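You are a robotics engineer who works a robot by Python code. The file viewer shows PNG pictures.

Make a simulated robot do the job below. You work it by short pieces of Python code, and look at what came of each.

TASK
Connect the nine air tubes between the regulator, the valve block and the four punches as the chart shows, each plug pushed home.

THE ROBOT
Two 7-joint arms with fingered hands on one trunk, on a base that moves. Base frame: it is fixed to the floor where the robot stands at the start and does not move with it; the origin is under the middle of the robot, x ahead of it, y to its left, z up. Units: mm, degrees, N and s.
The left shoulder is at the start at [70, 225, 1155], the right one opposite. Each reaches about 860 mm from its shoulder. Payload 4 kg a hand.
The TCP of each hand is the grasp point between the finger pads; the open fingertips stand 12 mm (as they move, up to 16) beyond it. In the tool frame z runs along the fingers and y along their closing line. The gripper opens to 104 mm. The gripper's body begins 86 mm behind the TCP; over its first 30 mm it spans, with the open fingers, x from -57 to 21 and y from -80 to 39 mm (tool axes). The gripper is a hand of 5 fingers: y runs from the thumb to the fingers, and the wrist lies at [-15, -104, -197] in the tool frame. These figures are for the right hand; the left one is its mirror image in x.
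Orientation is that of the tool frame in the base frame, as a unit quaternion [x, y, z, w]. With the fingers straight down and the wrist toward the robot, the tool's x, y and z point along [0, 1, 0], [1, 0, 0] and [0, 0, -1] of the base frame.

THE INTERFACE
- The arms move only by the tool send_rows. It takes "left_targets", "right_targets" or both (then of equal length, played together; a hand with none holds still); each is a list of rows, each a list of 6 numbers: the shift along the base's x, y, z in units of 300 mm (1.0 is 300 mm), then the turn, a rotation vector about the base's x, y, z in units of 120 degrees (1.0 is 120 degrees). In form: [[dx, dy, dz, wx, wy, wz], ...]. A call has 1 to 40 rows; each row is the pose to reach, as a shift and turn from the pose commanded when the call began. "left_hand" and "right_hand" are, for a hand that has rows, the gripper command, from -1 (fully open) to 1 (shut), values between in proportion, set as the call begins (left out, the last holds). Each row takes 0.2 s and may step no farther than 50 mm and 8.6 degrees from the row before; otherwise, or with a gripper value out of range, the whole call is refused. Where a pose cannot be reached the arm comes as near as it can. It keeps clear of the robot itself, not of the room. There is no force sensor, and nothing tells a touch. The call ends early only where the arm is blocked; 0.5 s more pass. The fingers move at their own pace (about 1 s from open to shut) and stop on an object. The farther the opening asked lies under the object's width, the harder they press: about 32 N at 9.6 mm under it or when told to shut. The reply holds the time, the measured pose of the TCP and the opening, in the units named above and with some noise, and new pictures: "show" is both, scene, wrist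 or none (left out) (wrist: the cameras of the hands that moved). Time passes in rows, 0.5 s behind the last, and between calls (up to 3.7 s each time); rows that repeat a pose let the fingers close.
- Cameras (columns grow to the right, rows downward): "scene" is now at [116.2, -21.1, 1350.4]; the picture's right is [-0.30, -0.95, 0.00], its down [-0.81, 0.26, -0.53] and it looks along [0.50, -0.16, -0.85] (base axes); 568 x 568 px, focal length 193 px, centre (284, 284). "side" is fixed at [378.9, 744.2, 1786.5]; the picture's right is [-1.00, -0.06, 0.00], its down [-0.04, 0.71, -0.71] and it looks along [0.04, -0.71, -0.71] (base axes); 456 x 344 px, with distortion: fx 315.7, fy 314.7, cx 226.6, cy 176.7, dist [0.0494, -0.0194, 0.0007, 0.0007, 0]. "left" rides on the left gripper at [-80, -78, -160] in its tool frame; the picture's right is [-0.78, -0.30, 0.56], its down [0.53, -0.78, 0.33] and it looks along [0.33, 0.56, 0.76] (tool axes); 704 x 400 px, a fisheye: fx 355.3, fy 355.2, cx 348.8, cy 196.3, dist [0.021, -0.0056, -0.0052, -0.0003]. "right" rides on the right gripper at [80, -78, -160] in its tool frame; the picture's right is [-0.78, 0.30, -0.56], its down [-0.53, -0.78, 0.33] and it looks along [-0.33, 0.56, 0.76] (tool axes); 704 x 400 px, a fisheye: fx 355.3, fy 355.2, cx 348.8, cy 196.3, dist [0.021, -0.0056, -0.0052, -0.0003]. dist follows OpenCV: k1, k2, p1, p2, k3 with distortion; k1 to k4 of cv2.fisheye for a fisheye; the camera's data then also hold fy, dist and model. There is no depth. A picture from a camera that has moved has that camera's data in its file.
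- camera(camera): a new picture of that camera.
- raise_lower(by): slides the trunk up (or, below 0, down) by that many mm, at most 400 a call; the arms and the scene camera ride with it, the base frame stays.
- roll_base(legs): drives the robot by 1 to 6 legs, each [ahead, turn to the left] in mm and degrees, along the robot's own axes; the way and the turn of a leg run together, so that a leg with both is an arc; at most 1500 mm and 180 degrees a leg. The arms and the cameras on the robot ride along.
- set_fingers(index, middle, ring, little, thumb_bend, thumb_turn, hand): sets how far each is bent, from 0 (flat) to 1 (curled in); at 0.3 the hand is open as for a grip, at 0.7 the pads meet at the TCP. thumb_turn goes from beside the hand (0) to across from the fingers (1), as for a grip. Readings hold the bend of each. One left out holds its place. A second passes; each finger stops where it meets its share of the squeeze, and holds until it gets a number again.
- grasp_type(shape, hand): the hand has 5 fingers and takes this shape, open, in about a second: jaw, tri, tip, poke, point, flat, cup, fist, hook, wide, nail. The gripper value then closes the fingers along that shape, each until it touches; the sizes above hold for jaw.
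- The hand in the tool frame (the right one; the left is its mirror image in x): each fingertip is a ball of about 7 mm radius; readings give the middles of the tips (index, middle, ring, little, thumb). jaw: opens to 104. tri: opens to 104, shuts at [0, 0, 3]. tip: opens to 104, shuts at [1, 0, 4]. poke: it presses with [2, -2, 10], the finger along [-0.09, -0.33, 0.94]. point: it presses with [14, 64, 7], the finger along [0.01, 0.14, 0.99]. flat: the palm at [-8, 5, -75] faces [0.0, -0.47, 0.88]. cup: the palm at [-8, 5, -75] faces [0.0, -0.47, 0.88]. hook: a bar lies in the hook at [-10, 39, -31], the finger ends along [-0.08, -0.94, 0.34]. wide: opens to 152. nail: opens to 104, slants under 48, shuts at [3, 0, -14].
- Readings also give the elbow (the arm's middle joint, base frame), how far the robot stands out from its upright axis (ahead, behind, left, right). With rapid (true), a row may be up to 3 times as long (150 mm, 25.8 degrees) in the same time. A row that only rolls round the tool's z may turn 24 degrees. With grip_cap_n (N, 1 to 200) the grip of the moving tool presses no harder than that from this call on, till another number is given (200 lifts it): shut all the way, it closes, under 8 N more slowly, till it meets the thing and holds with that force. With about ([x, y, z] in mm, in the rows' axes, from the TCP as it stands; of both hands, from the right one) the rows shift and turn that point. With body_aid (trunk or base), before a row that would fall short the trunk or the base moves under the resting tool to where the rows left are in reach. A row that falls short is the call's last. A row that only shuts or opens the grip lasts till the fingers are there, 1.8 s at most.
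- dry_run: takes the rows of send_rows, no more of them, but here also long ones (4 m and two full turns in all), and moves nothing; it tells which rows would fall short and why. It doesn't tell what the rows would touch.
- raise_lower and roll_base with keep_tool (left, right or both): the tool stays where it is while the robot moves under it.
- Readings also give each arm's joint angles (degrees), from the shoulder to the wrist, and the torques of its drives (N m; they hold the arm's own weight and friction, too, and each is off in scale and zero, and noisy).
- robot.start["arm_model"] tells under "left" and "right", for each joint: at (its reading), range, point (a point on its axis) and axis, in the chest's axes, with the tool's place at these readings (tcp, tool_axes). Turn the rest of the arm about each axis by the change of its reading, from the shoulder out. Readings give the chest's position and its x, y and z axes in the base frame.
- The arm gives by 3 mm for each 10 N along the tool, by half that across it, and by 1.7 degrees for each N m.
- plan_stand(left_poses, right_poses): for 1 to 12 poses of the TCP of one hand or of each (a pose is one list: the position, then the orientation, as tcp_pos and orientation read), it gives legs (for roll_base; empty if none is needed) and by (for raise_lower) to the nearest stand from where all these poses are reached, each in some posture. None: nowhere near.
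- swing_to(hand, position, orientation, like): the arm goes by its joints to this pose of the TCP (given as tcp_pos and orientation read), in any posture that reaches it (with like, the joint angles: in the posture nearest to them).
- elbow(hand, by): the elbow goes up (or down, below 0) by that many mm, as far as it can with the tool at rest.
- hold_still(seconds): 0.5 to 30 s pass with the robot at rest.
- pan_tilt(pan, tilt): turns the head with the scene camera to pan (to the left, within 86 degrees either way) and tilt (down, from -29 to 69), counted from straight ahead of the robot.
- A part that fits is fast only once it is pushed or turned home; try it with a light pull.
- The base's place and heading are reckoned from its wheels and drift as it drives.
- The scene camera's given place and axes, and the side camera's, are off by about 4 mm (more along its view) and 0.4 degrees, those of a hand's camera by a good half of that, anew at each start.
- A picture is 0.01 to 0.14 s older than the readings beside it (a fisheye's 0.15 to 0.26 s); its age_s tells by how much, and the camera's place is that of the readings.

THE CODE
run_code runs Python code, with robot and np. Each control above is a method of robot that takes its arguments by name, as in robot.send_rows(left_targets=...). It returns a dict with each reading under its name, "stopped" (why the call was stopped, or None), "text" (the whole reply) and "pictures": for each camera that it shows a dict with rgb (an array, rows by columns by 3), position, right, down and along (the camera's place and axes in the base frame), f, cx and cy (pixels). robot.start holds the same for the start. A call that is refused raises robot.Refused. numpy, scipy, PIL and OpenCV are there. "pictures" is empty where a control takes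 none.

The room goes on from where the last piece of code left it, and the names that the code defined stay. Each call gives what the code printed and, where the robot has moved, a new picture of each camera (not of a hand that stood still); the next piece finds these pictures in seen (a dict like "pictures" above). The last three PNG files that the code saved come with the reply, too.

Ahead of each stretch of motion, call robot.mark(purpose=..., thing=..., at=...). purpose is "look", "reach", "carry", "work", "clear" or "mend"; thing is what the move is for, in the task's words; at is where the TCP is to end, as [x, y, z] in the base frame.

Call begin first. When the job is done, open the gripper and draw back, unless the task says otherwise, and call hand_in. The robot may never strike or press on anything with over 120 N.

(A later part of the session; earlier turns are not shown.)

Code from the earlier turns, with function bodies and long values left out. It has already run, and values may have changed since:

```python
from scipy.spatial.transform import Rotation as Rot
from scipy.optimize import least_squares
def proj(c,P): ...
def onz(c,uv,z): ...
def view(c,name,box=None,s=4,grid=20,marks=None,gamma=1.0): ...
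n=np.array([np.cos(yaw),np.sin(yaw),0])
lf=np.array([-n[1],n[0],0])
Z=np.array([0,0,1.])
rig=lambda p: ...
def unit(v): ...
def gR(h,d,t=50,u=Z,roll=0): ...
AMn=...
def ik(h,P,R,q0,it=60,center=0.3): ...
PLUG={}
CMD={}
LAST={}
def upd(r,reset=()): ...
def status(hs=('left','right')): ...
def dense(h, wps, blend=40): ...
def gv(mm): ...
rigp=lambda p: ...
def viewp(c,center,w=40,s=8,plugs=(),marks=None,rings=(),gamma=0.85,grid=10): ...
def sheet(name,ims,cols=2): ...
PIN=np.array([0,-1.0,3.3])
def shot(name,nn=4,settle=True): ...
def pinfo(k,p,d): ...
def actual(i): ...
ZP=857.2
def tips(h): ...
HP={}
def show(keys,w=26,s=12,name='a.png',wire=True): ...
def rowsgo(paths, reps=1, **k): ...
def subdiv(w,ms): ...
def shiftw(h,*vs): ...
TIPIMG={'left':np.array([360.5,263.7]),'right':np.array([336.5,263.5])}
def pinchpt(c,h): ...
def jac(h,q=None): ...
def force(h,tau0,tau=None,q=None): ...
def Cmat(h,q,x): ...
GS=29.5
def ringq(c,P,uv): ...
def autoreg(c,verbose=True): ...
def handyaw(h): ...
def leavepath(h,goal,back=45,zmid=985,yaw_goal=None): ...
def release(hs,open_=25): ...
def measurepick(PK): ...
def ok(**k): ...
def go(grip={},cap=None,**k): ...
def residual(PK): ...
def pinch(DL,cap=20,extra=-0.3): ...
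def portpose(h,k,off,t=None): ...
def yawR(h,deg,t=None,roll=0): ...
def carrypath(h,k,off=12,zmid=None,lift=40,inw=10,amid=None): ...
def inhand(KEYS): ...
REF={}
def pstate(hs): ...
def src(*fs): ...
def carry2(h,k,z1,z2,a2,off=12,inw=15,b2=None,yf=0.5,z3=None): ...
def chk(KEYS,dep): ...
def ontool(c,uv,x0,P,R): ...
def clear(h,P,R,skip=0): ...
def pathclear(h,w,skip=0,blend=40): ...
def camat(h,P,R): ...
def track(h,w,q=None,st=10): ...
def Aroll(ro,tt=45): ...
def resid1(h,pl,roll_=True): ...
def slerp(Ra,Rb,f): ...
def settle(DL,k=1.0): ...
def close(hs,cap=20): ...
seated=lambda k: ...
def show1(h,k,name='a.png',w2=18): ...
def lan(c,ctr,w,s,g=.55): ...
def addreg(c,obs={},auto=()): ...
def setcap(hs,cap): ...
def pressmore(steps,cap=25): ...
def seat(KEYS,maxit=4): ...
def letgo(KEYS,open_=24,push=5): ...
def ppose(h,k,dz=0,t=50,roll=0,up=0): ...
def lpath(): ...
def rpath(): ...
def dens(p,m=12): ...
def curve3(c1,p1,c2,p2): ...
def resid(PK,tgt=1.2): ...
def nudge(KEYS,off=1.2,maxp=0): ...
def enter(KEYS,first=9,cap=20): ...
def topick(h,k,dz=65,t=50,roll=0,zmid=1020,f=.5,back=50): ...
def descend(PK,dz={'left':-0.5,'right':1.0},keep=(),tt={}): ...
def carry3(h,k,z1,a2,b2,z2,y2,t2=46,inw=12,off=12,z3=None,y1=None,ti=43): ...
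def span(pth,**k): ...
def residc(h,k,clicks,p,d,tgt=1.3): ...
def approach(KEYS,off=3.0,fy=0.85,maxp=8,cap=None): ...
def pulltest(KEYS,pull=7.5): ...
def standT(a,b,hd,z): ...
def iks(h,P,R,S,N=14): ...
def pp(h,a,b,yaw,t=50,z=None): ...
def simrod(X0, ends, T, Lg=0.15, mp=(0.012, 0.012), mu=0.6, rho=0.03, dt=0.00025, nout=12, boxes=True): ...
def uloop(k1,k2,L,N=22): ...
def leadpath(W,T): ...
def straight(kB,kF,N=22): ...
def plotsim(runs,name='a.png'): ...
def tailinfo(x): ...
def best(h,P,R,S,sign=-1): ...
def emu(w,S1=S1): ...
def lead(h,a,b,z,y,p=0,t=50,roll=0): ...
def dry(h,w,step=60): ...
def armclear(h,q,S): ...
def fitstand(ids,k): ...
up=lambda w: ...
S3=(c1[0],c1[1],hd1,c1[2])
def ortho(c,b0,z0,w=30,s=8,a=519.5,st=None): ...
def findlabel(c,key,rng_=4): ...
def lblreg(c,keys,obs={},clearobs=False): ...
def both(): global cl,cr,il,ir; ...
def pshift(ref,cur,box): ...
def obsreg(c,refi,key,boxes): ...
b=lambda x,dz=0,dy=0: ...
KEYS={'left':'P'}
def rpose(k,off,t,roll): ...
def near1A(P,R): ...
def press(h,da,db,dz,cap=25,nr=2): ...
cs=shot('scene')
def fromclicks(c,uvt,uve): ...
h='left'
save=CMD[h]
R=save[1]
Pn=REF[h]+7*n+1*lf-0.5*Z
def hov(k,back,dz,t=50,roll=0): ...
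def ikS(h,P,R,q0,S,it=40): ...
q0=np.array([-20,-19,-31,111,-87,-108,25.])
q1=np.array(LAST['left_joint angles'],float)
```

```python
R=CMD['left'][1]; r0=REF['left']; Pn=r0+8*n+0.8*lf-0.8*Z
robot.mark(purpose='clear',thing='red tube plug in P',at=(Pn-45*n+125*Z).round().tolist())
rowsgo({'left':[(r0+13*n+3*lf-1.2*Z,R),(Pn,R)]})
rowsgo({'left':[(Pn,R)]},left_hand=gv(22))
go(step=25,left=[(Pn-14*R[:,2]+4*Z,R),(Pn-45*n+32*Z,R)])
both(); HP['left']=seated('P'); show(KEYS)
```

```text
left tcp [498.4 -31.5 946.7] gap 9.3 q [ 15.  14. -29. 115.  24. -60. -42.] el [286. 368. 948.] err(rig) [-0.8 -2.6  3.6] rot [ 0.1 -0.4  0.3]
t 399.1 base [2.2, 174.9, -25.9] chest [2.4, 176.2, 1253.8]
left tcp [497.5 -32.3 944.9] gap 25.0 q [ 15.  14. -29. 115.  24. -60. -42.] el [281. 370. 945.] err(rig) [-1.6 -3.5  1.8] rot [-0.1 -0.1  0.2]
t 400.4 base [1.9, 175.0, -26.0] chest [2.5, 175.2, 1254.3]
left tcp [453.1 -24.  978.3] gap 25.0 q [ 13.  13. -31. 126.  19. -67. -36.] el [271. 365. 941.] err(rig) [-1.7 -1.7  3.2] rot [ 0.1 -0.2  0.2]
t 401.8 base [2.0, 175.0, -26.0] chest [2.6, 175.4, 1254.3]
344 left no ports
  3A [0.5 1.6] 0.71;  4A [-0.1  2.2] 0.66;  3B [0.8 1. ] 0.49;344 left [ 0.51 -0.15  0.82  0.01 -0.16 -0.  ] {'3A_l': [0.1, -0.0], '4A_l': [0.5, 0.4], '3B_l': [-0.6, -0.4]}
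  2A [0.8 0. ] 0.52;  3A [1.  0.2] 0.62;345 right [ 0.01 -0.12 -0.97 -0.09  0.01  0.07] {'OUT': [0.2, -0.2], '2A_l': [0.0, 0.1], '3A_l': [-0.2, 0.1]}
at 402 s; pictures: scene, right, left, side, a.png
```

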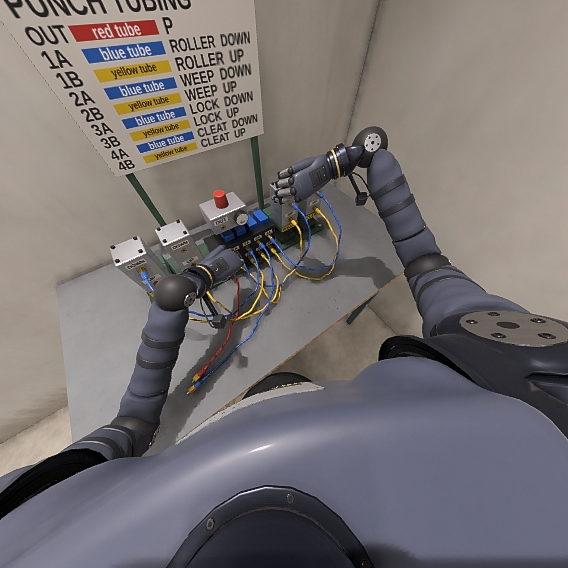

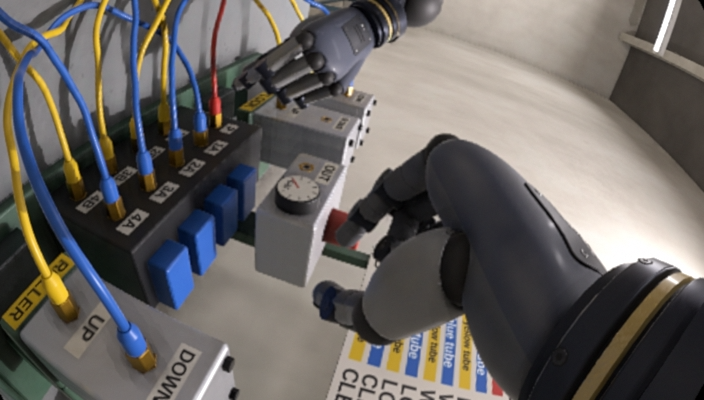

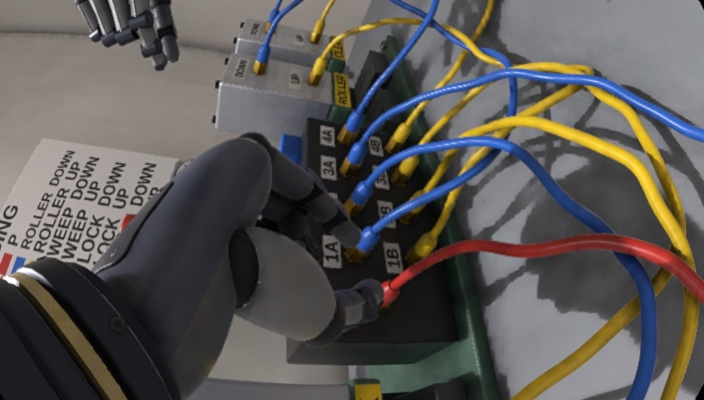

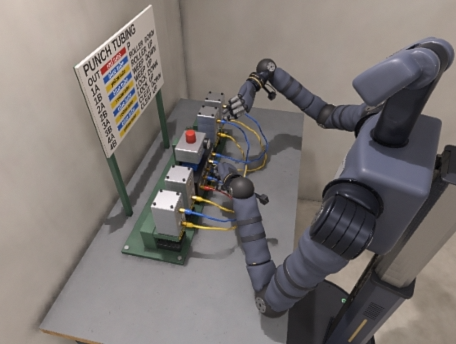

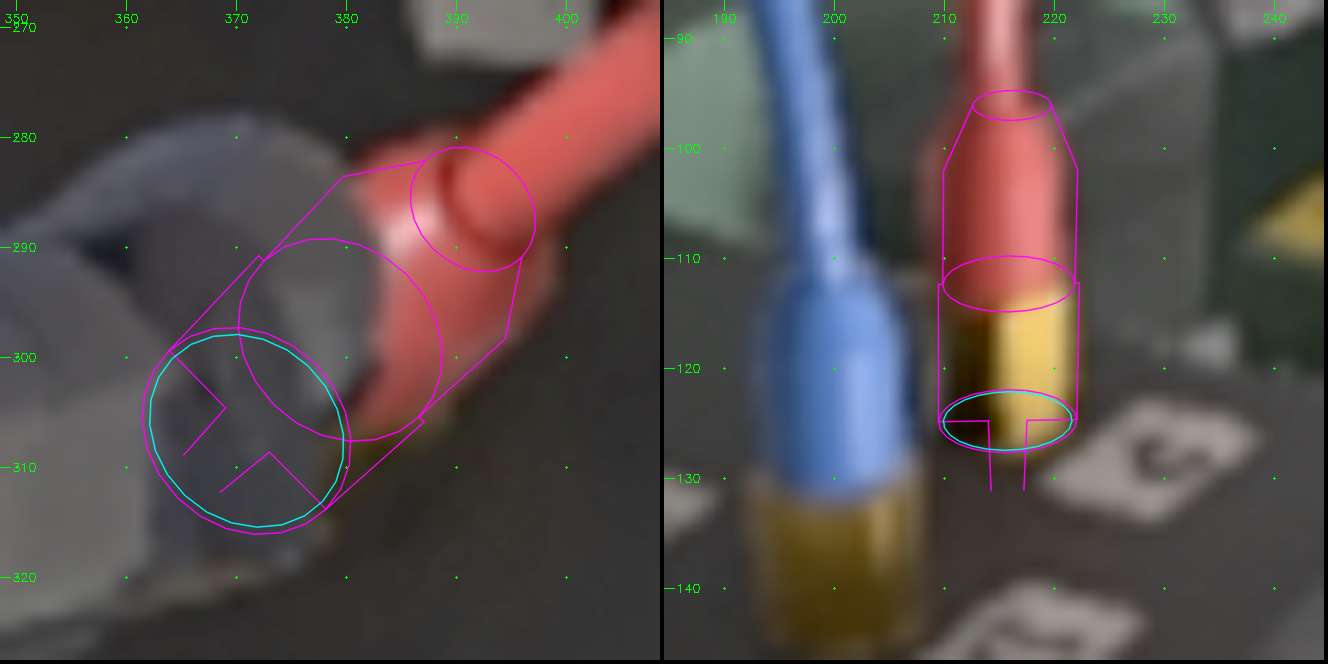

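```python
print(clear('left',CMD['left'][0]+100*Z,CMD['left'][1]))
z0=LAST['chest position'][2]; r=upd(robot.raise_lower(by=100,keep_tool='right')); print(r['text'][:300])
dzt=LAST['chest position'][2]-z0; print(dzt)
CMD['left']=(CMD['left'][0]+round(dzt)*Z,CMD['left'][1]); S3=(S3[0],S3[1],S3[2],S3[3]+dzt); status()
```

```text
(57.4, 'reg', (0, 20, 3))
clock: 404.0
left_tcp_pos: [451.9, -23.9, 1078.4]
left_orientation: [0.947, -0.02, 0.292, 0.133]
left_finger_gap: 25.0
left_shape: tip
left_bend: [0.61, 0.93, 0.95, 0.96, 0.6, 1.0]
left_fingertips: [[0.6, 17.5, 3.9], [7.2, -3.8, -48.3], [25.0, -7.3, -55.2], [36.0, -8.4, -61.3], [-0.2, -18.9, 2.9]]
l
99.29999999999995
left tcp [ 451.9  -23.9 1078.4] gap 25.0 q [ 13.  13. -31. 126.  19. -67. -36.] el [ 275.  370. 1043.] err(rig) [-2.9 -1.8  4.3] rot [ 0.1 -0.1  0.2]
right tcp [ 441.4 -213.9 1137.5] gap 24.2 q [  31.   38.  -18.   96.  101.  -74. -125.] el [  17. -301. 1138.] err(rig) [ 1.3  0.5 -3.2] rot [-0.1  0.2 -0. ]
t 404.0 base [2.0, 175.0, -26.0] chest [2.6, 175.3, 1353.6]
at 404 s; pictures: scene, left, side
```

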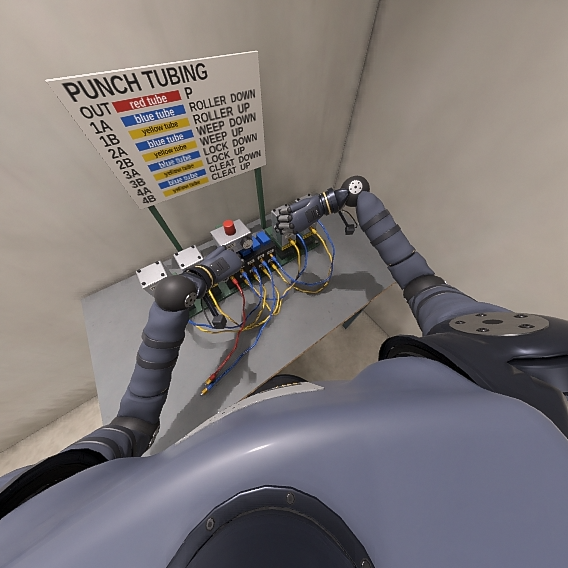

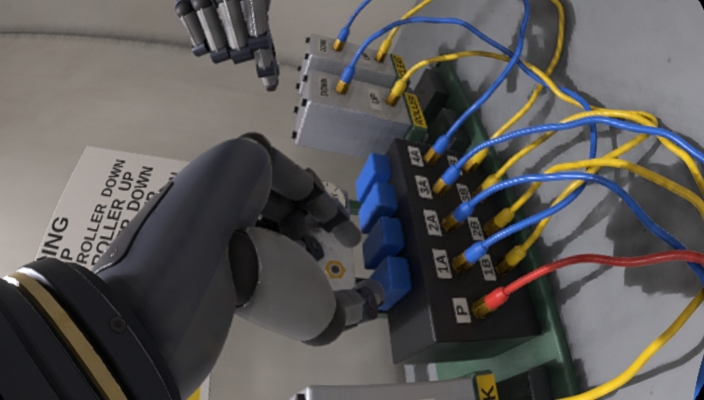

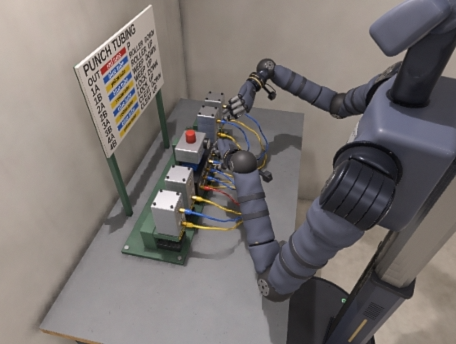

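```python
cs0=cs; cs=shot('scene',6); cd=shot('side',6)
m=PLUG['rt'][0]-15*PLUG['rt'][1]
sheet('a.png',[viewp(cs,m,20,16,[],gamma=.8),viewp(cs,m,20,16,[PLUG['rt'],PLUG['bt']],gamma=.8)],2)
cl=shot('left'); cl=autoreg(cl,False); cl=lblreg(cl,['P','1A','2A','3A','4A'])
sheet('b.png',[viewp(cl,seated(k)[0]-22*n,26,9,[seated(k)],gamma=.6) for k in ('P','1A','2A','3A','4A','1B','2B','3B')],4)
```

```text
P [-3.7 -0.8] 0.59;  1A [-0.3 -0.1] 0.75;  2A [-0.4 -0. ] 0.65;  3A [-0.5  0.1] 0.58;  4A [-1.1 -0. ] 0.54;348 left [ 0.43 -1.3  -0.02 -0.07 -0.09 -0.09] {'OUT': [0.1, -0.3], 'P_l': [0.1, 3.5], '1A_l': [-0.1, -0.2], '2A_l': [-0.0, -0.1], '3A_l': [0.0, -0.1], '4A_l': [-0.0, 0.2]}
at 404 s; pictures: a.png, b.png
```

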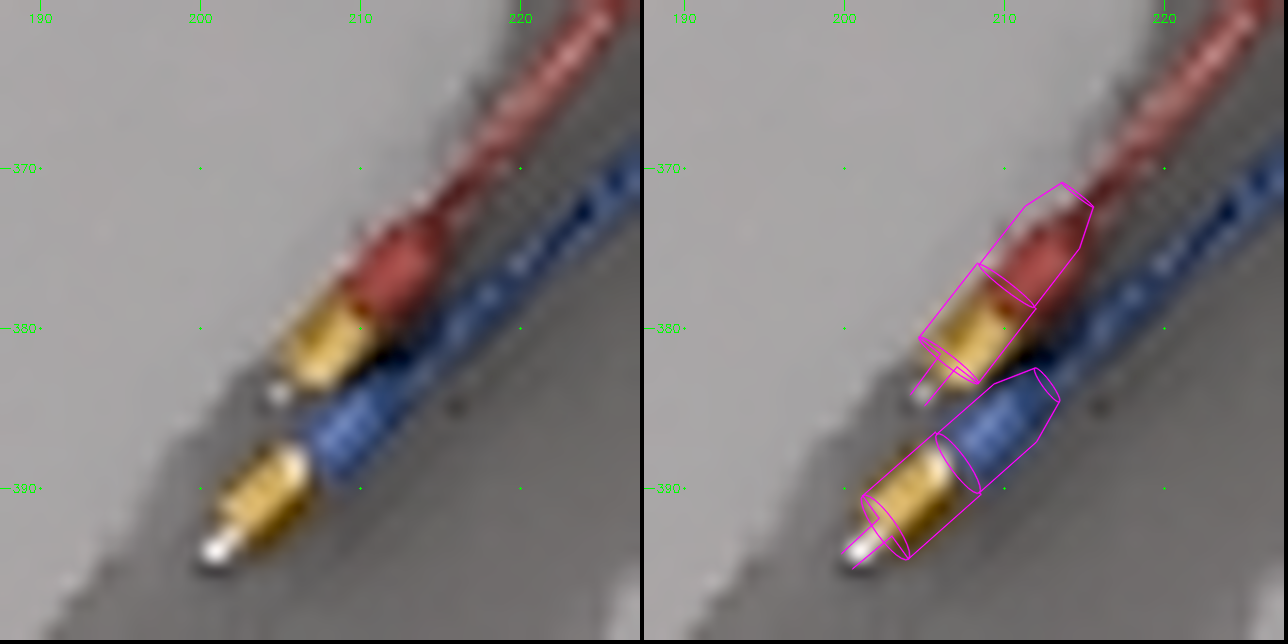

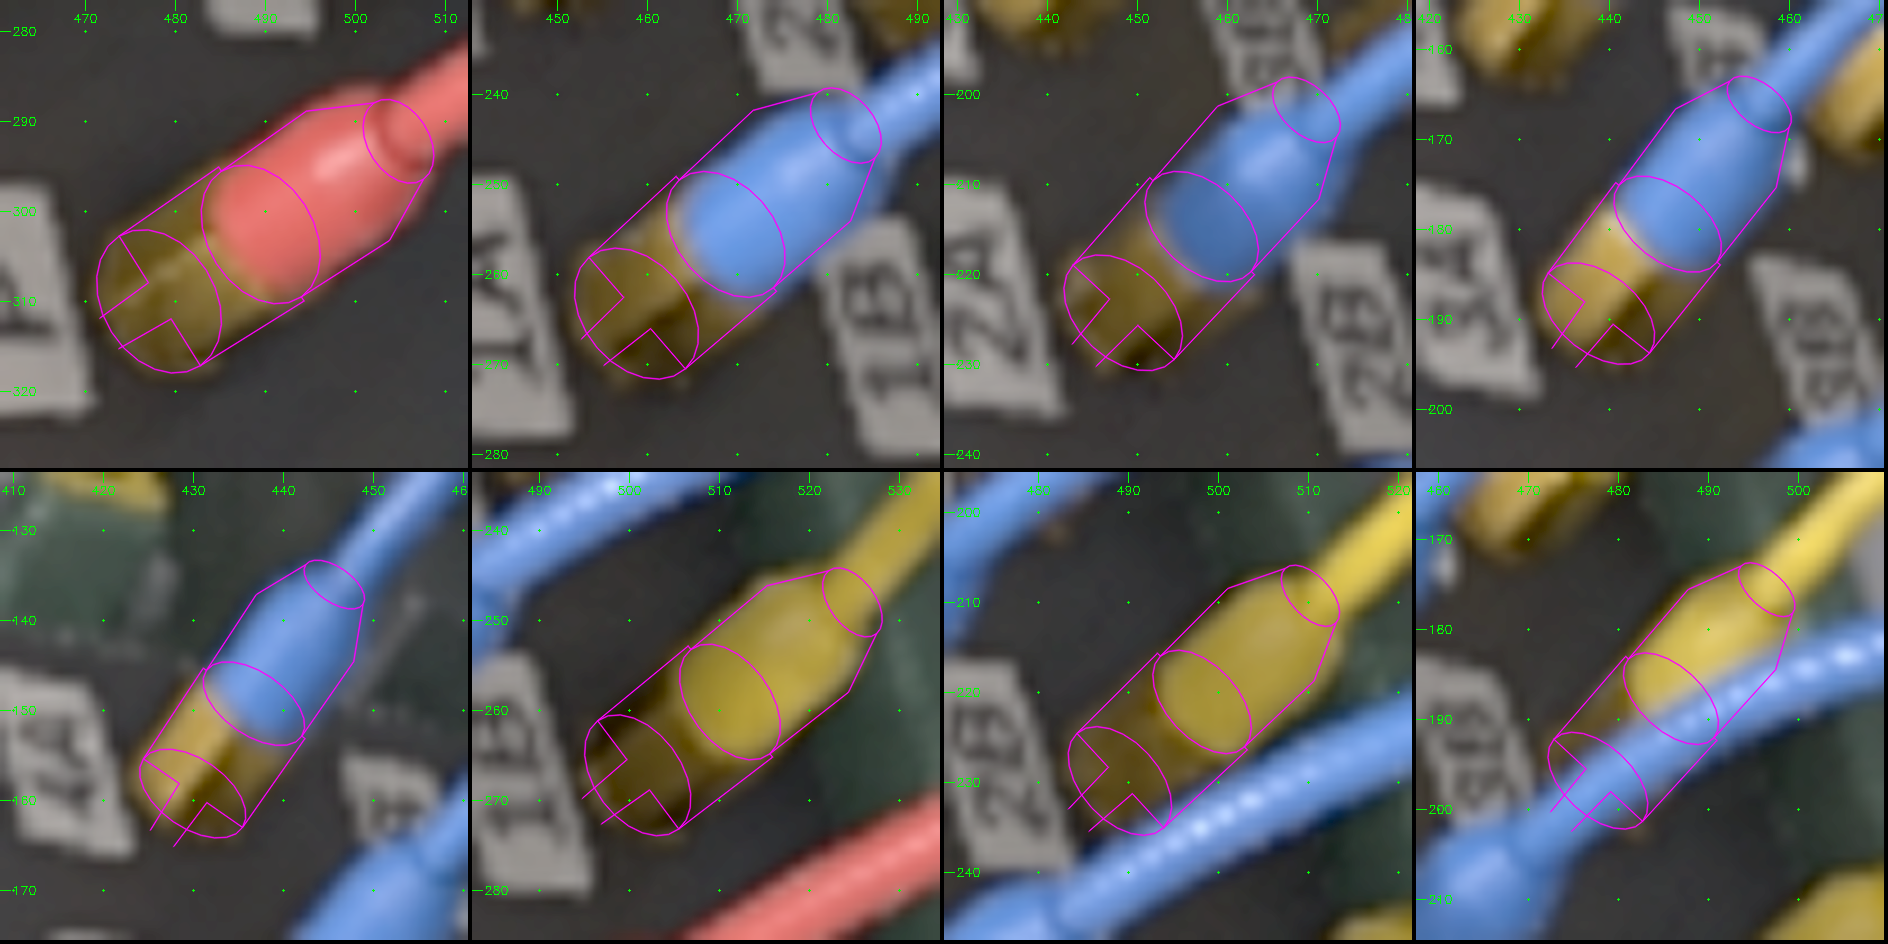

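```python
PLUG['rt']=fromclicks(cs,(204.6,384.3),(214.8,372.6)); PLUG['bt']=fromclicks(cs,(200.6,394.2),(212.6,383.3))
pinfo('rt',*PLUG['rt']); pinfo('bt',*PLUG['bt'])
for uv in [(215,381),(220,376),(224,372.3),(227,369.5)]:
    p=onz(cs,uv,854.5)[0]; t,d=PLUG['rt']; e=np.cross(Z,d); print(uv,rigp(p).round(),'s',(-(p-t)@d).round(1),'lat',((p-t)@e).round(1))
h='left'; print(rigp(CMD[h][0]).round())
w=[lead(h,385,120,1065,20,0,50,0),lead(h,315,205,1000,65,0,50,0),hov('rt',30,50)]
print(dry(h,w)); tr=track(h,w); print(tr[::8].round()); print(tr[-1].round())
print(dry(h,w+[hov('rt',28,3),hov('rt',0,0.6)]))
Y=dense(h,w)
for y in Y[::60].tolist()+[Y[-1].tolist()]:
    y=np.array(y); R_=Rot.from_quat(y[3:]).as_matrix(); print(rigp(y[:3]).round(),'cam',rigp(y[:3]+R_@np.array([-80,-78,-160])).round())
view(cs,'a.png',(160,220,360,420),6)
```

```text
len 43.0
len 43.7
rt [258.  296.6 857.2] yaw 107.1 pitch 0.0
bt [239.7 317.6 857.2] yaw 98.4 pitch 0.0
(215, 381) [248. 265. 854.] s 27.2 lat 18.4
(220, 376) [253. 246. 854.] s 47.1 lat 20.3
(224, 372.3) [255. 230. 854.] s 62.8 lat 22.5
(227, 369.5) [257. 218. 854.] s 74.7 lat 24.1
[ 452.   46. 1074.]
every row is in reach
[[  14.   15.  -32.  125.   19.  -66.  -35.    0.   19.]
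 [  12.   18.  -45.  134.   -5.  -76.  -21.    0.   10.]
 [   1.   12.  -50.  137.  -31.  -84.  -25.    0.    7.]
 [ -12.    3.  -49.  134.  -51.  -81.  -22.    0.   10.]
 [ -17.   -1.  -49.  130.  -66.  -84.  -11.    0.   14.]
 [ -21.   -5.  -48.  125.  -76.  -89.    0.    0.   18.]
 [ -22.   -9.  -44.  116.  -81.  -94.   12.    0.   14.]
 [ -21.  -14.  -38.  108.  -83. -100.   23.    0.    9.]]
[ -19.  -17.  -32.  101.  -83. -105.   32.    0.    6.]
every row is in reach
[ 452.   46. 1074.] cam [ 292.  138. 1138.]
[ 426.   73. 1071.] cam [ 251.  136. 1130.]
[ 400.  101. 1069.] cam [ 214.  134. 1118.]
[ 377.  125. 1061.] cam [ 187.  126. 1103.]
[ 360.  146. 1046.] cam [ 173.  110. 1087.]
[ 344.  167. 1030.] cam [ 167.   96. 1071.]
[ 327.  187. 1014.] cam [ 167.   84. 1056.]
[313. 204. 996.] cam [ 175.   72. 1037.]
[303. 214. 972.] cam [ 192.   58. 1014.]
[293. 223. 948.] cam [214.  49. 989.]
[283. 232. 924.] cam [238.  47. 965.]
[277. 238. 909.] cam [254.  48. 951.]
at 404 s; pictures: scene, side, a.png
```

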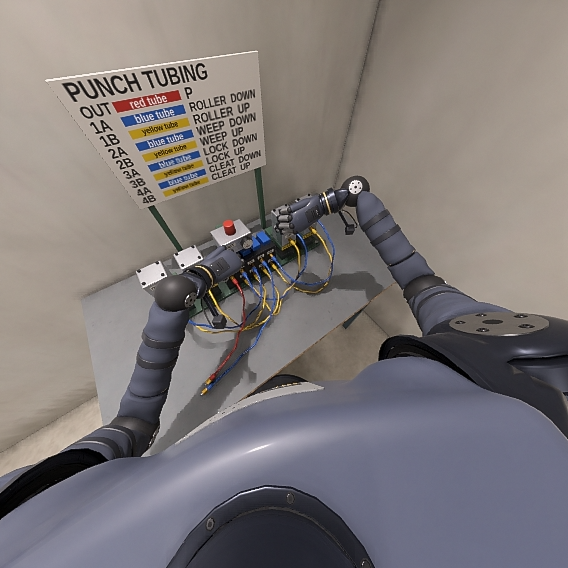

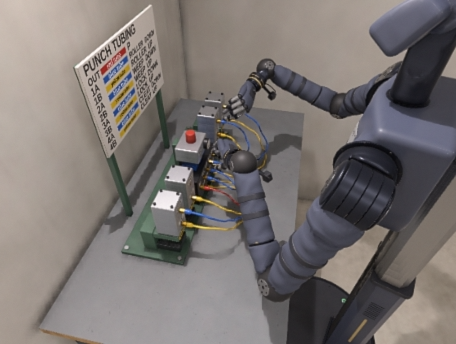

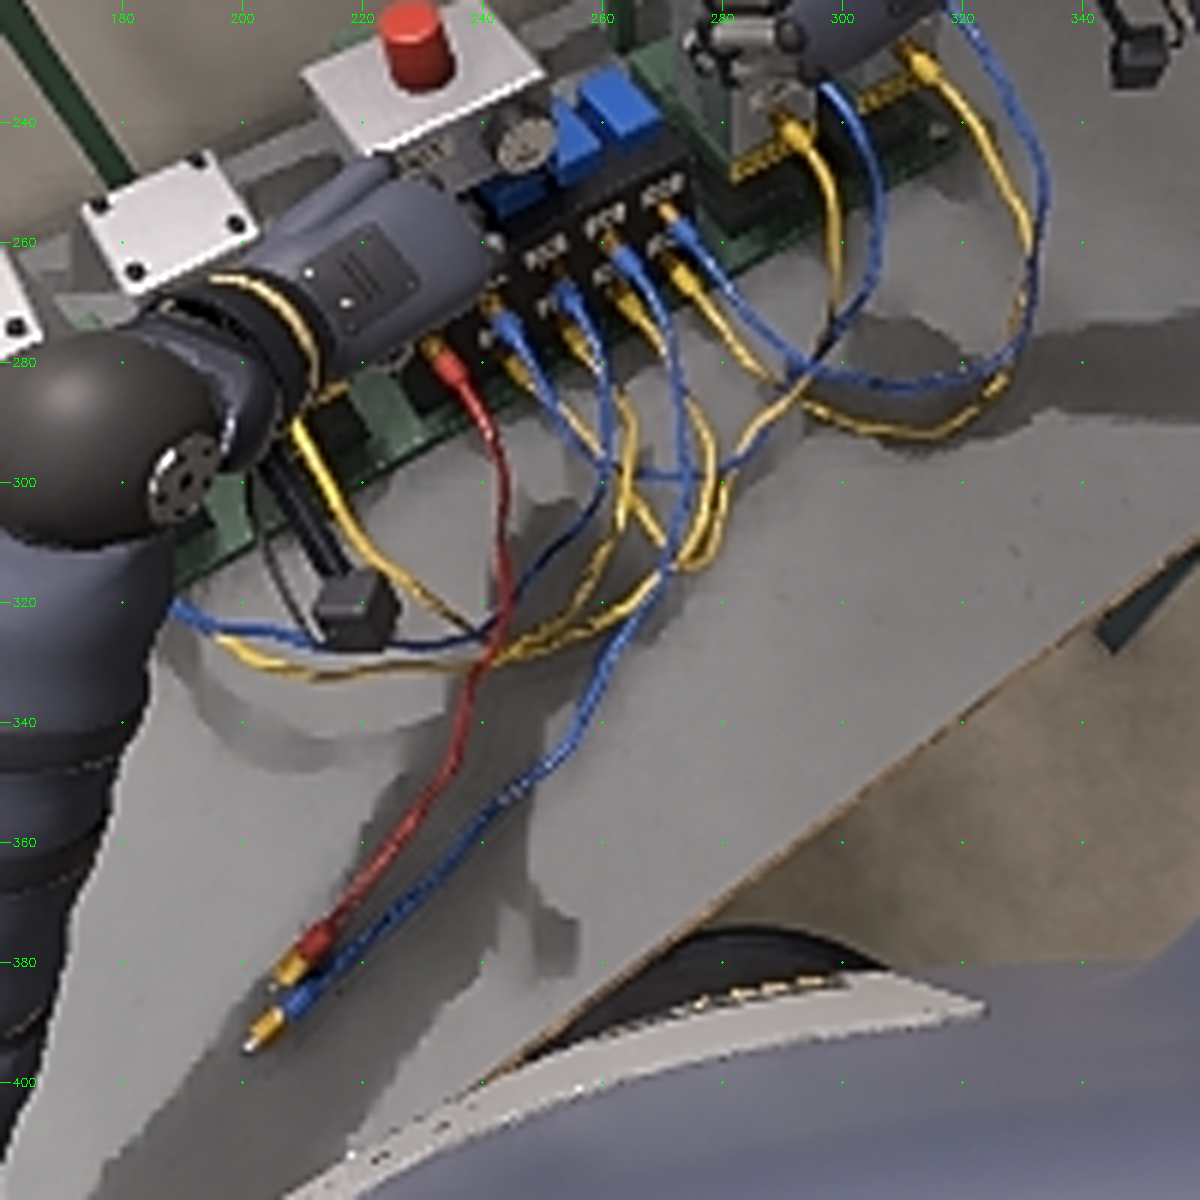

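```python
h='left'; e_=np.cross(Z,PLUG['rt'][1]); G=hov('rt',36,42); G=(G[0]-7*e_,G[1])
robot.mark(purpose='reach',thing='loose plug of the red tube',at=hov('rt',0,0)[0].round().tolist())
w=[lead(h,380,115,1065,20,0,50,0),lead(h,303,195,995,68,0,50,0),G]
go(step=36,left=w)
cl=shot('left',6); cs=shot('scene',6); cd=shot('side',6)
m=PLUG['rt'][0]-25*PLUG['rt'][1]
sheet('a.png',[viewp(cl,m,45,7,[],gamma=.7),viewp(cl,m,45,7,[PLUG['rt'],PLUG['bt']],gamma=.7),viewp(cs,m,21,15,[PLUG['rt'],PLUG['bt']],gamma=.8),viewp(cd,m,21,15,[PLUG['rt'],PLUG['bt']],gamma=.8)],2)
```

```text
left tcp [314.7 186.7 906.6] gap 25.0 q [  69.   -1. -131.   98.   75. -113.  133.] el [ 427.  194. 1222.] err(rig) [-3.1 -1.7  5.3] rot [0.4 0.1 0.4]
t 410.7 base [2.0, 175.0, -26.0] chest [2.3, 175.1, 1353.2]
at 411 s; pictures: scene, left, side, a.png
```

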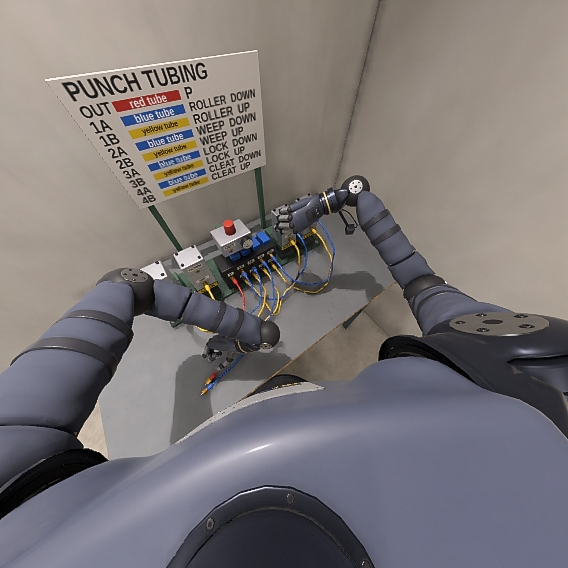

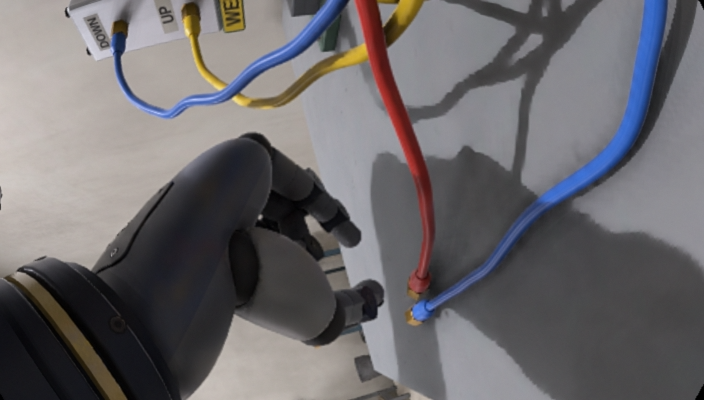

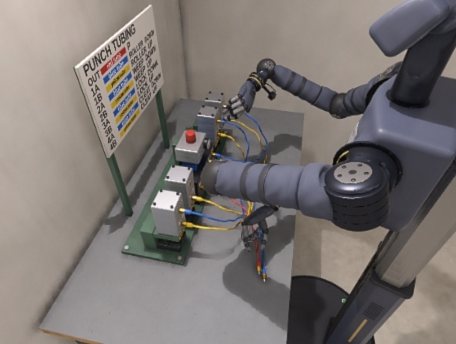

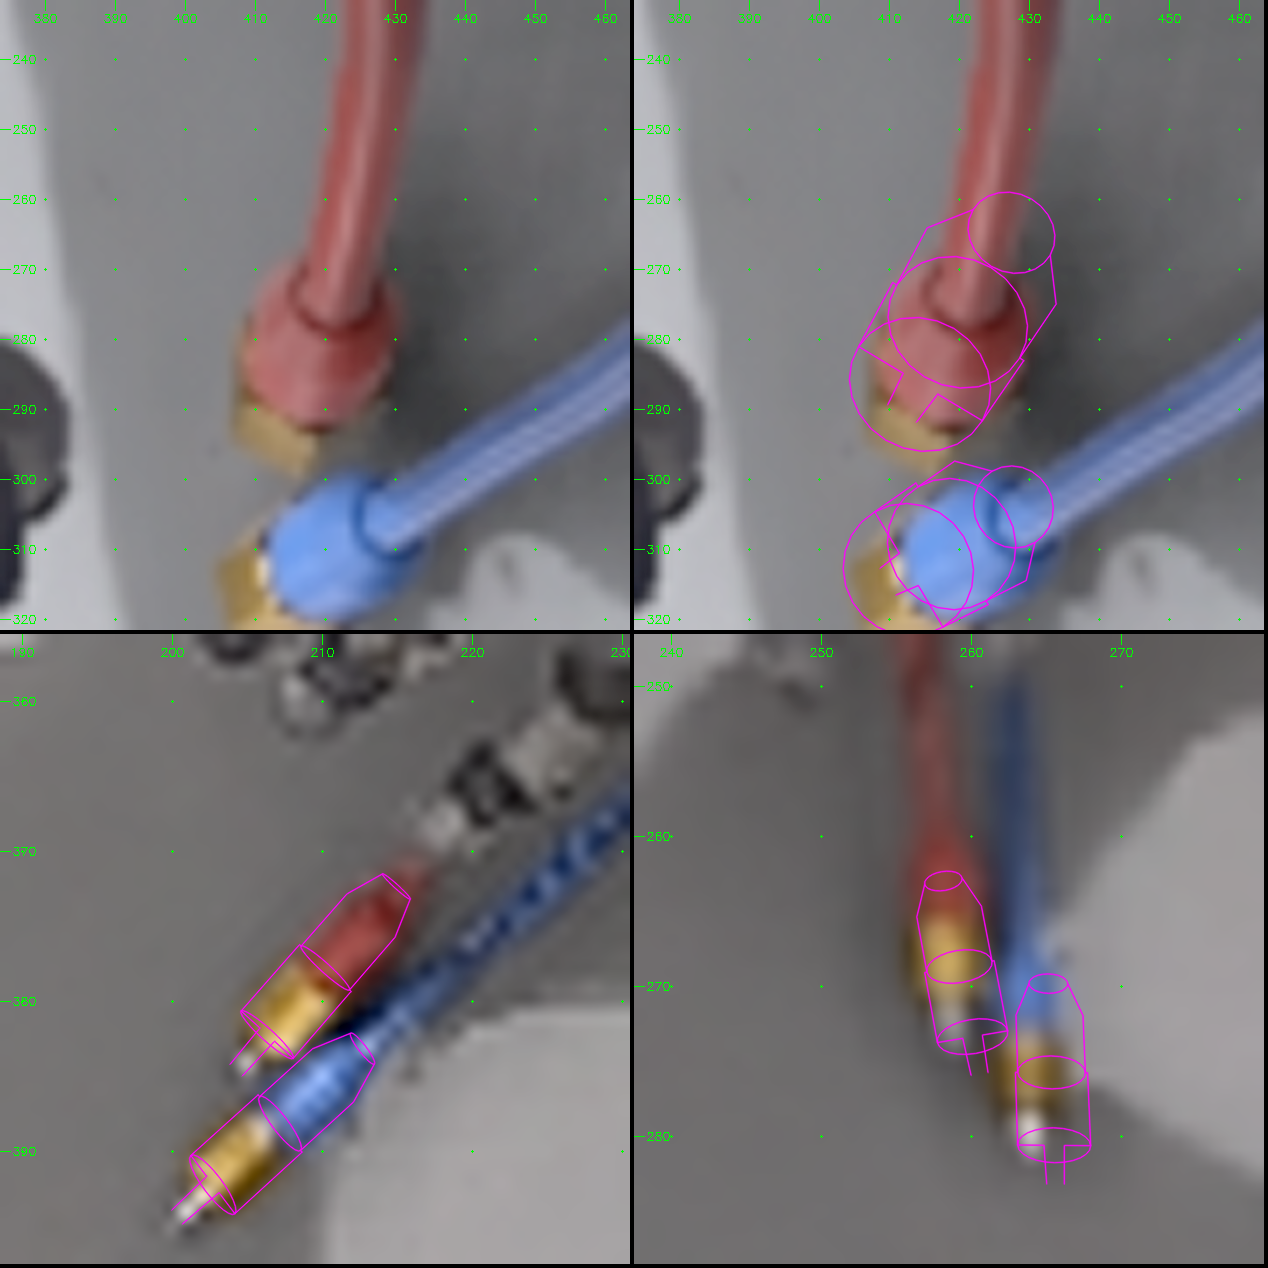

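```python
print(armclear('left',LAST['left_joint angles'],S3))
def fitlying(obs,tip0,d0,freep=True,off={}):
    a0=np.arctan2(d0[1],d0[0])
    def ps(x):
        p=-abs(x[3])/30 if freep else 0; d=np.array([np.cos(a0+x[2]/30)*np.cos(p),np.sin(a0+x[2]/30)*np.cos(p),np.sin(p)])
        m=tip0-8.5*d0; m=np.array([m[0]+x[0],m[1]+x[1],ZP-7.2+7.2*np.cos(p)]); return m+8.5*d,d
    def r(x):
        t,d=ps(x); return np.concatenate([(proj(c,t-s*d)[0]+np.array(off.get(c['name'],(0,0)))-np.array(uv))/sg for c,s,uv,sg in obs]+[x[3:]/100])
    o=least_squares(r,np.array([0,0,0,2.])); print('res',o.fun[:-1].round(1)); return ps(o.x)
B=fitlying([(cl,45,(430,305.5),.5),(cl,24.7,(421.2,311.5),.7),(cl,8.5,(414,314.5),1),(cs,0,(200.7,394.3),.8),(cs,45,(212.8,383.2),.8)],*PLUG['bt'],freep=False); pinfo('bt',*B)
osd=np.array((263.9,281.))-proj(cd,B[0])[0]; osc=np.array((200.7,394.3))-proj(cs,B[0])[0]; print(osd,osc)
Rr=fitlying([(cl,45,(421.8,273.3),.5),(cl,24.7,(418.3,283),.7),(cl,8.5,(416.3,289),1),(cs,0,(204.6,384.4),.6),(cs,24.7,(210.2,378.8),.6),(cs,45,(215,372.8),.8),(cd,0,(258.6,273.8),.7)],*PLUG['rt'],off={'side':osd,'scene':osc}); pinfo('rt',*Rr)
PLUG['rt']=Rr; PLUG['bt']=B
sheet('a.png',[viewp(cl,(422,290),45,7,[PLUG['rt'],PLUG['bt']],gamma=.7),viewp(cs,m,21,15,[PLUG['rt'],PLUG['bt']],gamma=.8)],2)
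```

```text
((117, 'table', 3), (45.9, 'table', (0, -20, 3)), array([ 393.,  256., 1224.]))
res [-0.5  0.4 -0.6 -0.6  0.5  0.3  0.8  0.   1.  -0.2]
bt [237.9 314.8 857.2] yaw 98.8 pitch 0.0
[-2.36 -1.48] [-0.65 -0.01]
res [-0.1  0.2  0.4 -0.5  0.   0.1 -0.1  0.6  0.  -1.  -0.3  0.1  0.3  0.5]
rt [256.1 294.7 855.6] yaw 104.1 pitch -9.9
at 411 s; pictures: a.png
```

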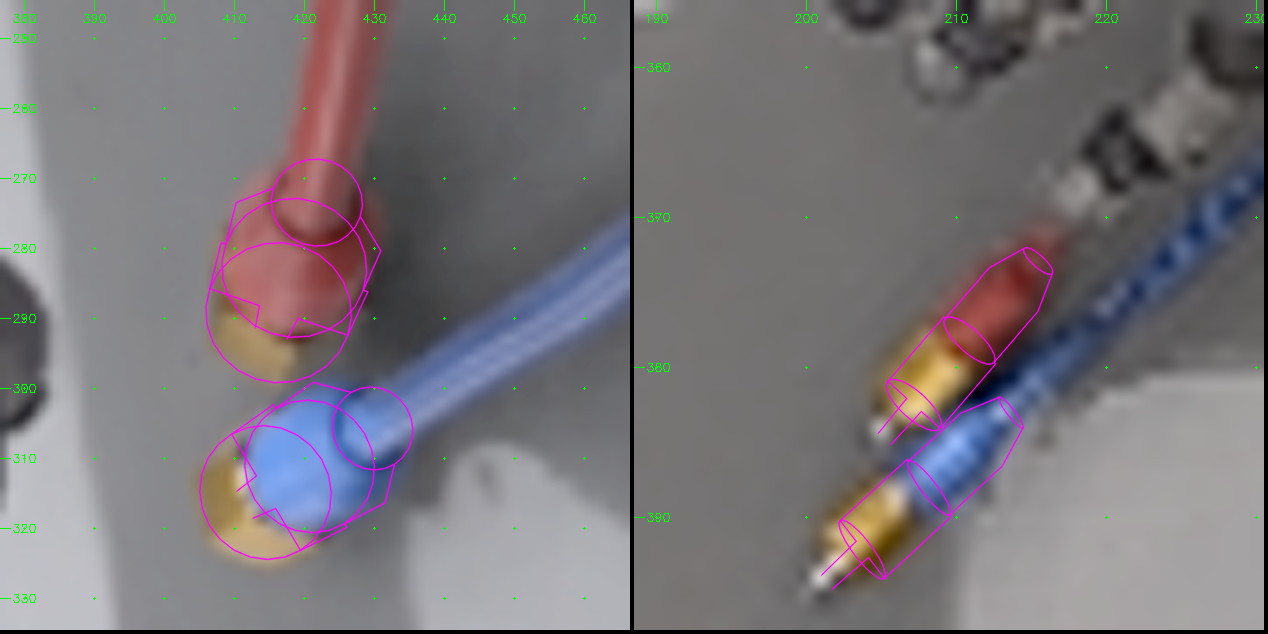

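```python
h='left'; t,d=PLUG['rt']; dh=unit(d*[1,1,0]); e_=np.cross(Z,dh); g=t-GS*d; R=gR(h,dh,50)
Pa,Ra=actual(cl['idx']); save=CMD[h]; CMD[h]=(Pa,save[1])
def W_(bk,lat,z): p=g-bk*dh+lat*e_; p=np.array([p[0],p[1],z]); return (p-R@PIN,R)
w=[W_(34,-6,880),W_(30,-6,861),W_(16,-4.5,859.5),W_(0,-3,861)]
print(rigp(g).round(1),rigp(Pa+Ra@PIN).round(1)); print(ok(step=12,blend=8,left=w)); tr=track(h,w); print(tr[::2].round())
```

```text
[263.2 266.5 860.7] [281.  235.7 902. ]
(True, 'every row is in reach')
[[  71.   -3. -134.   99.   76. -111.  134.    0.    4.]
 [  67.   -3. -135.   96.   72. -111.  132.    0.    4.]
 [  64.   -2. -134.   94.   68. -112.  131.    0.    3.]
 [  62.    0. -134.   96.   66. -113.  132.    0.    2.]]
at 411 s; pictures: scene, side
```

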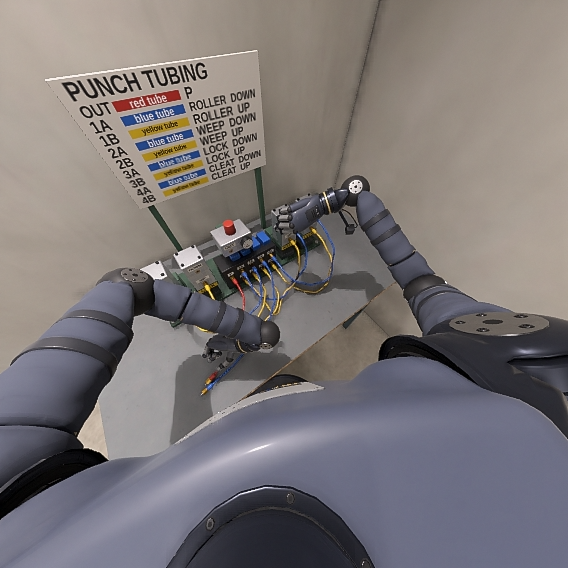

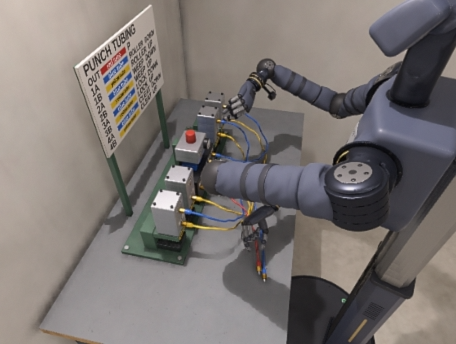

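```python
go(step=12,blend=8,left=w)
cl=shot('left',6); cs=shot('scene',6)
sheet('a.png',[viewp(cl,(360,265),45,7,[],marks=[TIPIMG['left']],gamma=.6),viewp(cl,(360,265),45,7,[PLUG['rt'],PLUG['bt']],gamma=.6),viewp(cs,m,21,15,[PLUG['rt'],PLUG['bt']],gamma=.8)],2)
print(rigp(pinchpt(cl,'left')).round(1))
```

```text
left tcp [305.4 220.  865.4] gap 21.8 q [  61.    2. -134.   97.   65. -114.  133.] el [ 416.  221. 1186.] err(rig) [ 0.8 -1.2  2.3] rot [ 0.3 -0.1  0.3]
t 412.7 base [2.0, 175.0, -26.0] chest [2.5, 175.4, 1354.3]
[265.  268.2 862.2]
at 413 s; pictures: scene, left, side, a.png
```

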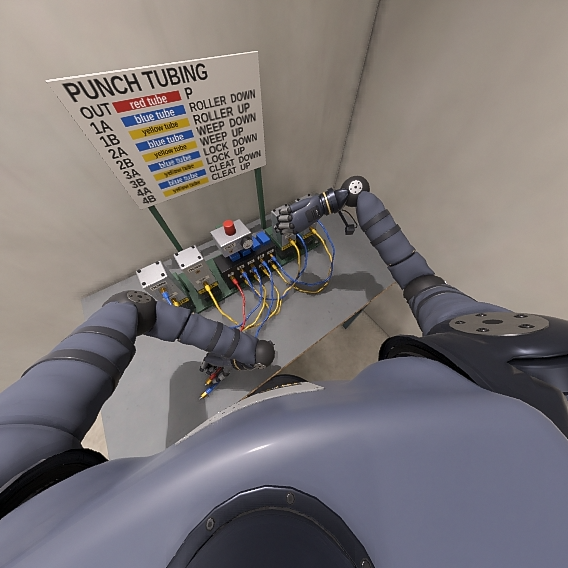

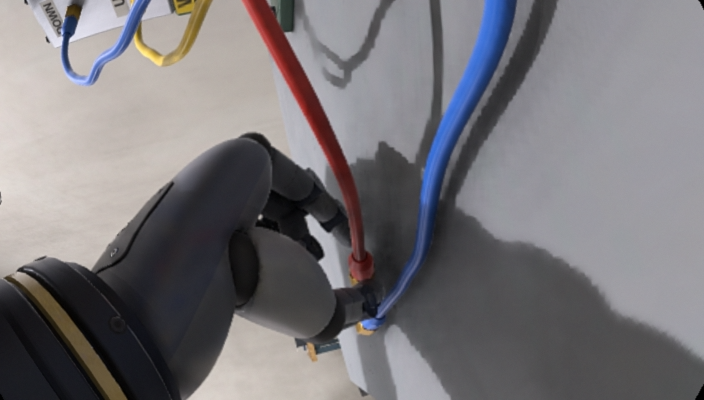

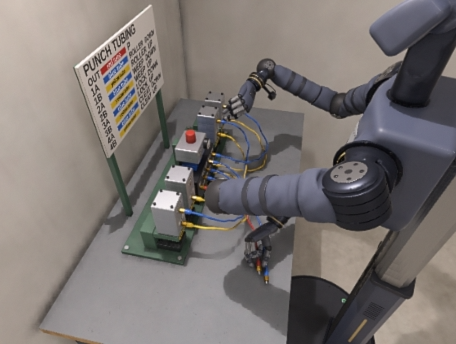

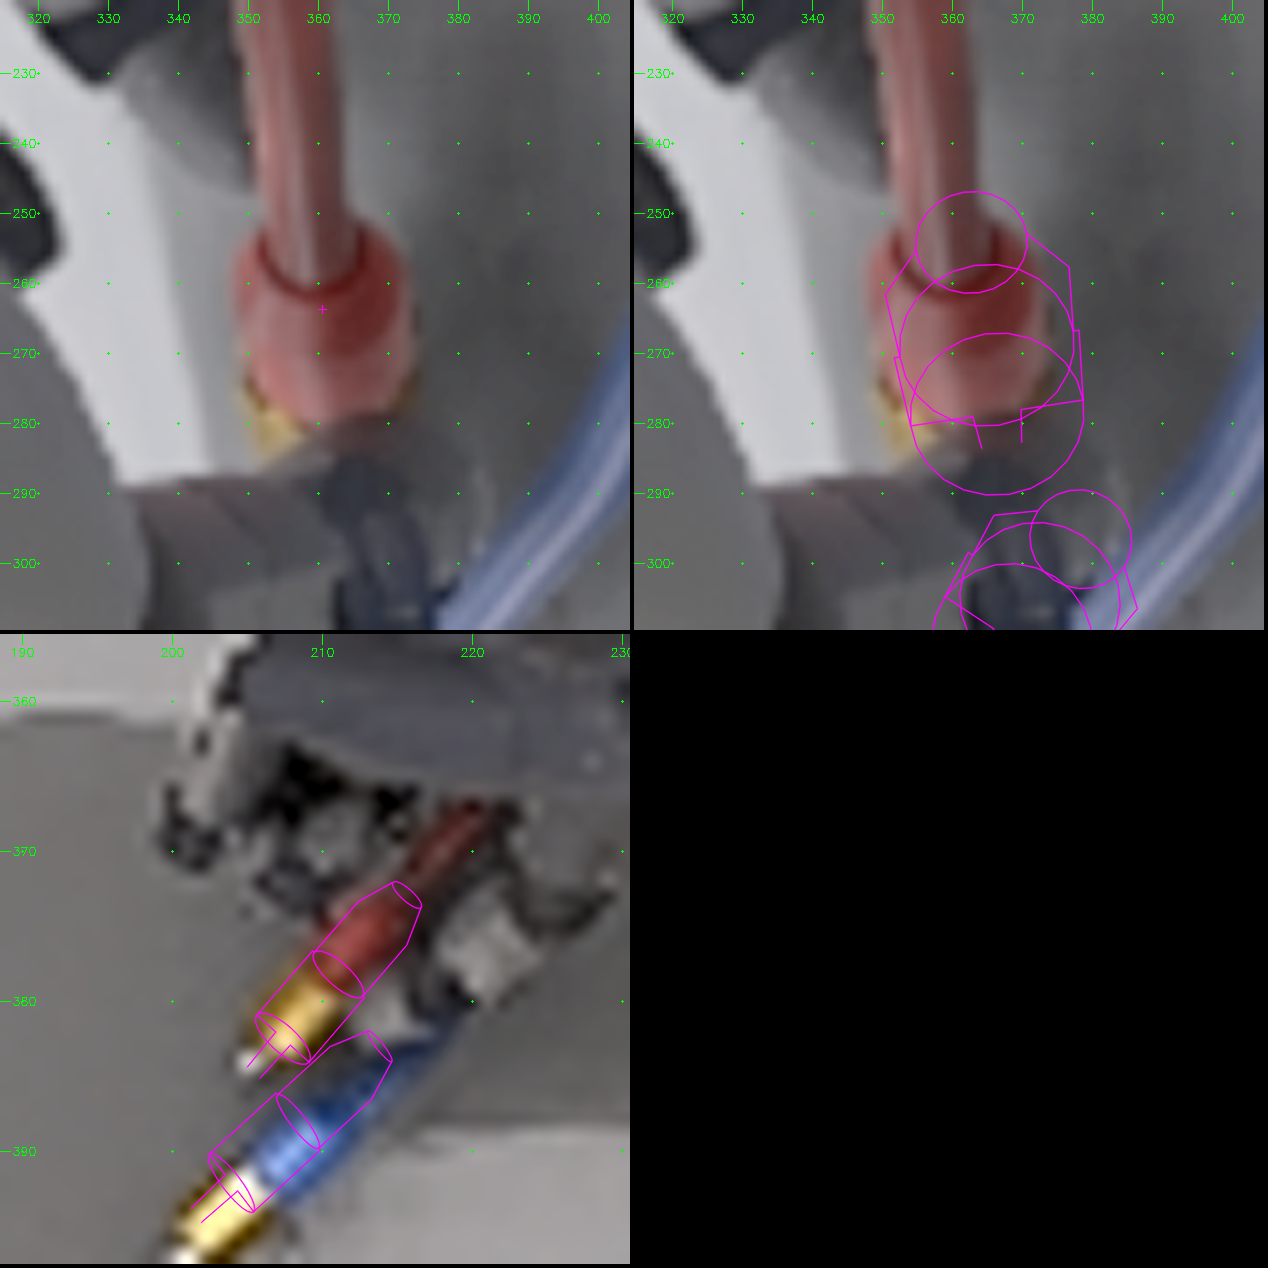

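```python
p,d=PLUG['rt']; DLr=residc('left','rt',[(45,(359,255.5)),(24.7,(361.3,269.5)),(8.5,(361.5,278.5))],p,d,tgt=0.3)
pinfo('rt',*PLUG['rt']); print(rig(DLr).round(1),LAST['left_fingertips'][::4],TIPIMG)
# the pinch along the plug, from the head camera
T_=tips('left'); print([rigp(x).round(1) for x in T_[::4]])
sheet('a.png',[viewp(cs,m,16,20,[PLUG['rt']],marks=proj(cs,T_[::4]),gamma=.7),viewp(cl,(360,265),40,8,[PLUG['rt']],marks=proj(cl,T_[::4]),gamma=.6)],2)
```

```text
left plug moved [0.3 2.2 0.6 0.9] to go: along -1.0 y -1.9 up 0.6 [ 0.1 -0.2 -0.8 -0.2  0.8  0.4  0.6  0.9]
rt [256.9 295.4 858.2] yaw 102.8 pitch -9.1
[-1.6 -1.2  1. ] [[0.6, 17.5, 3.9], [-0.2, -18.9, 2.9]] {'left': array([360.5, 263.7]), 'right': array([336.5, 263.5])}
[array([284.2, 271.2, 862. ]), array([249.5, 260.1, 863. ])]
at 413 s; pictures: scene, side, a.png
```

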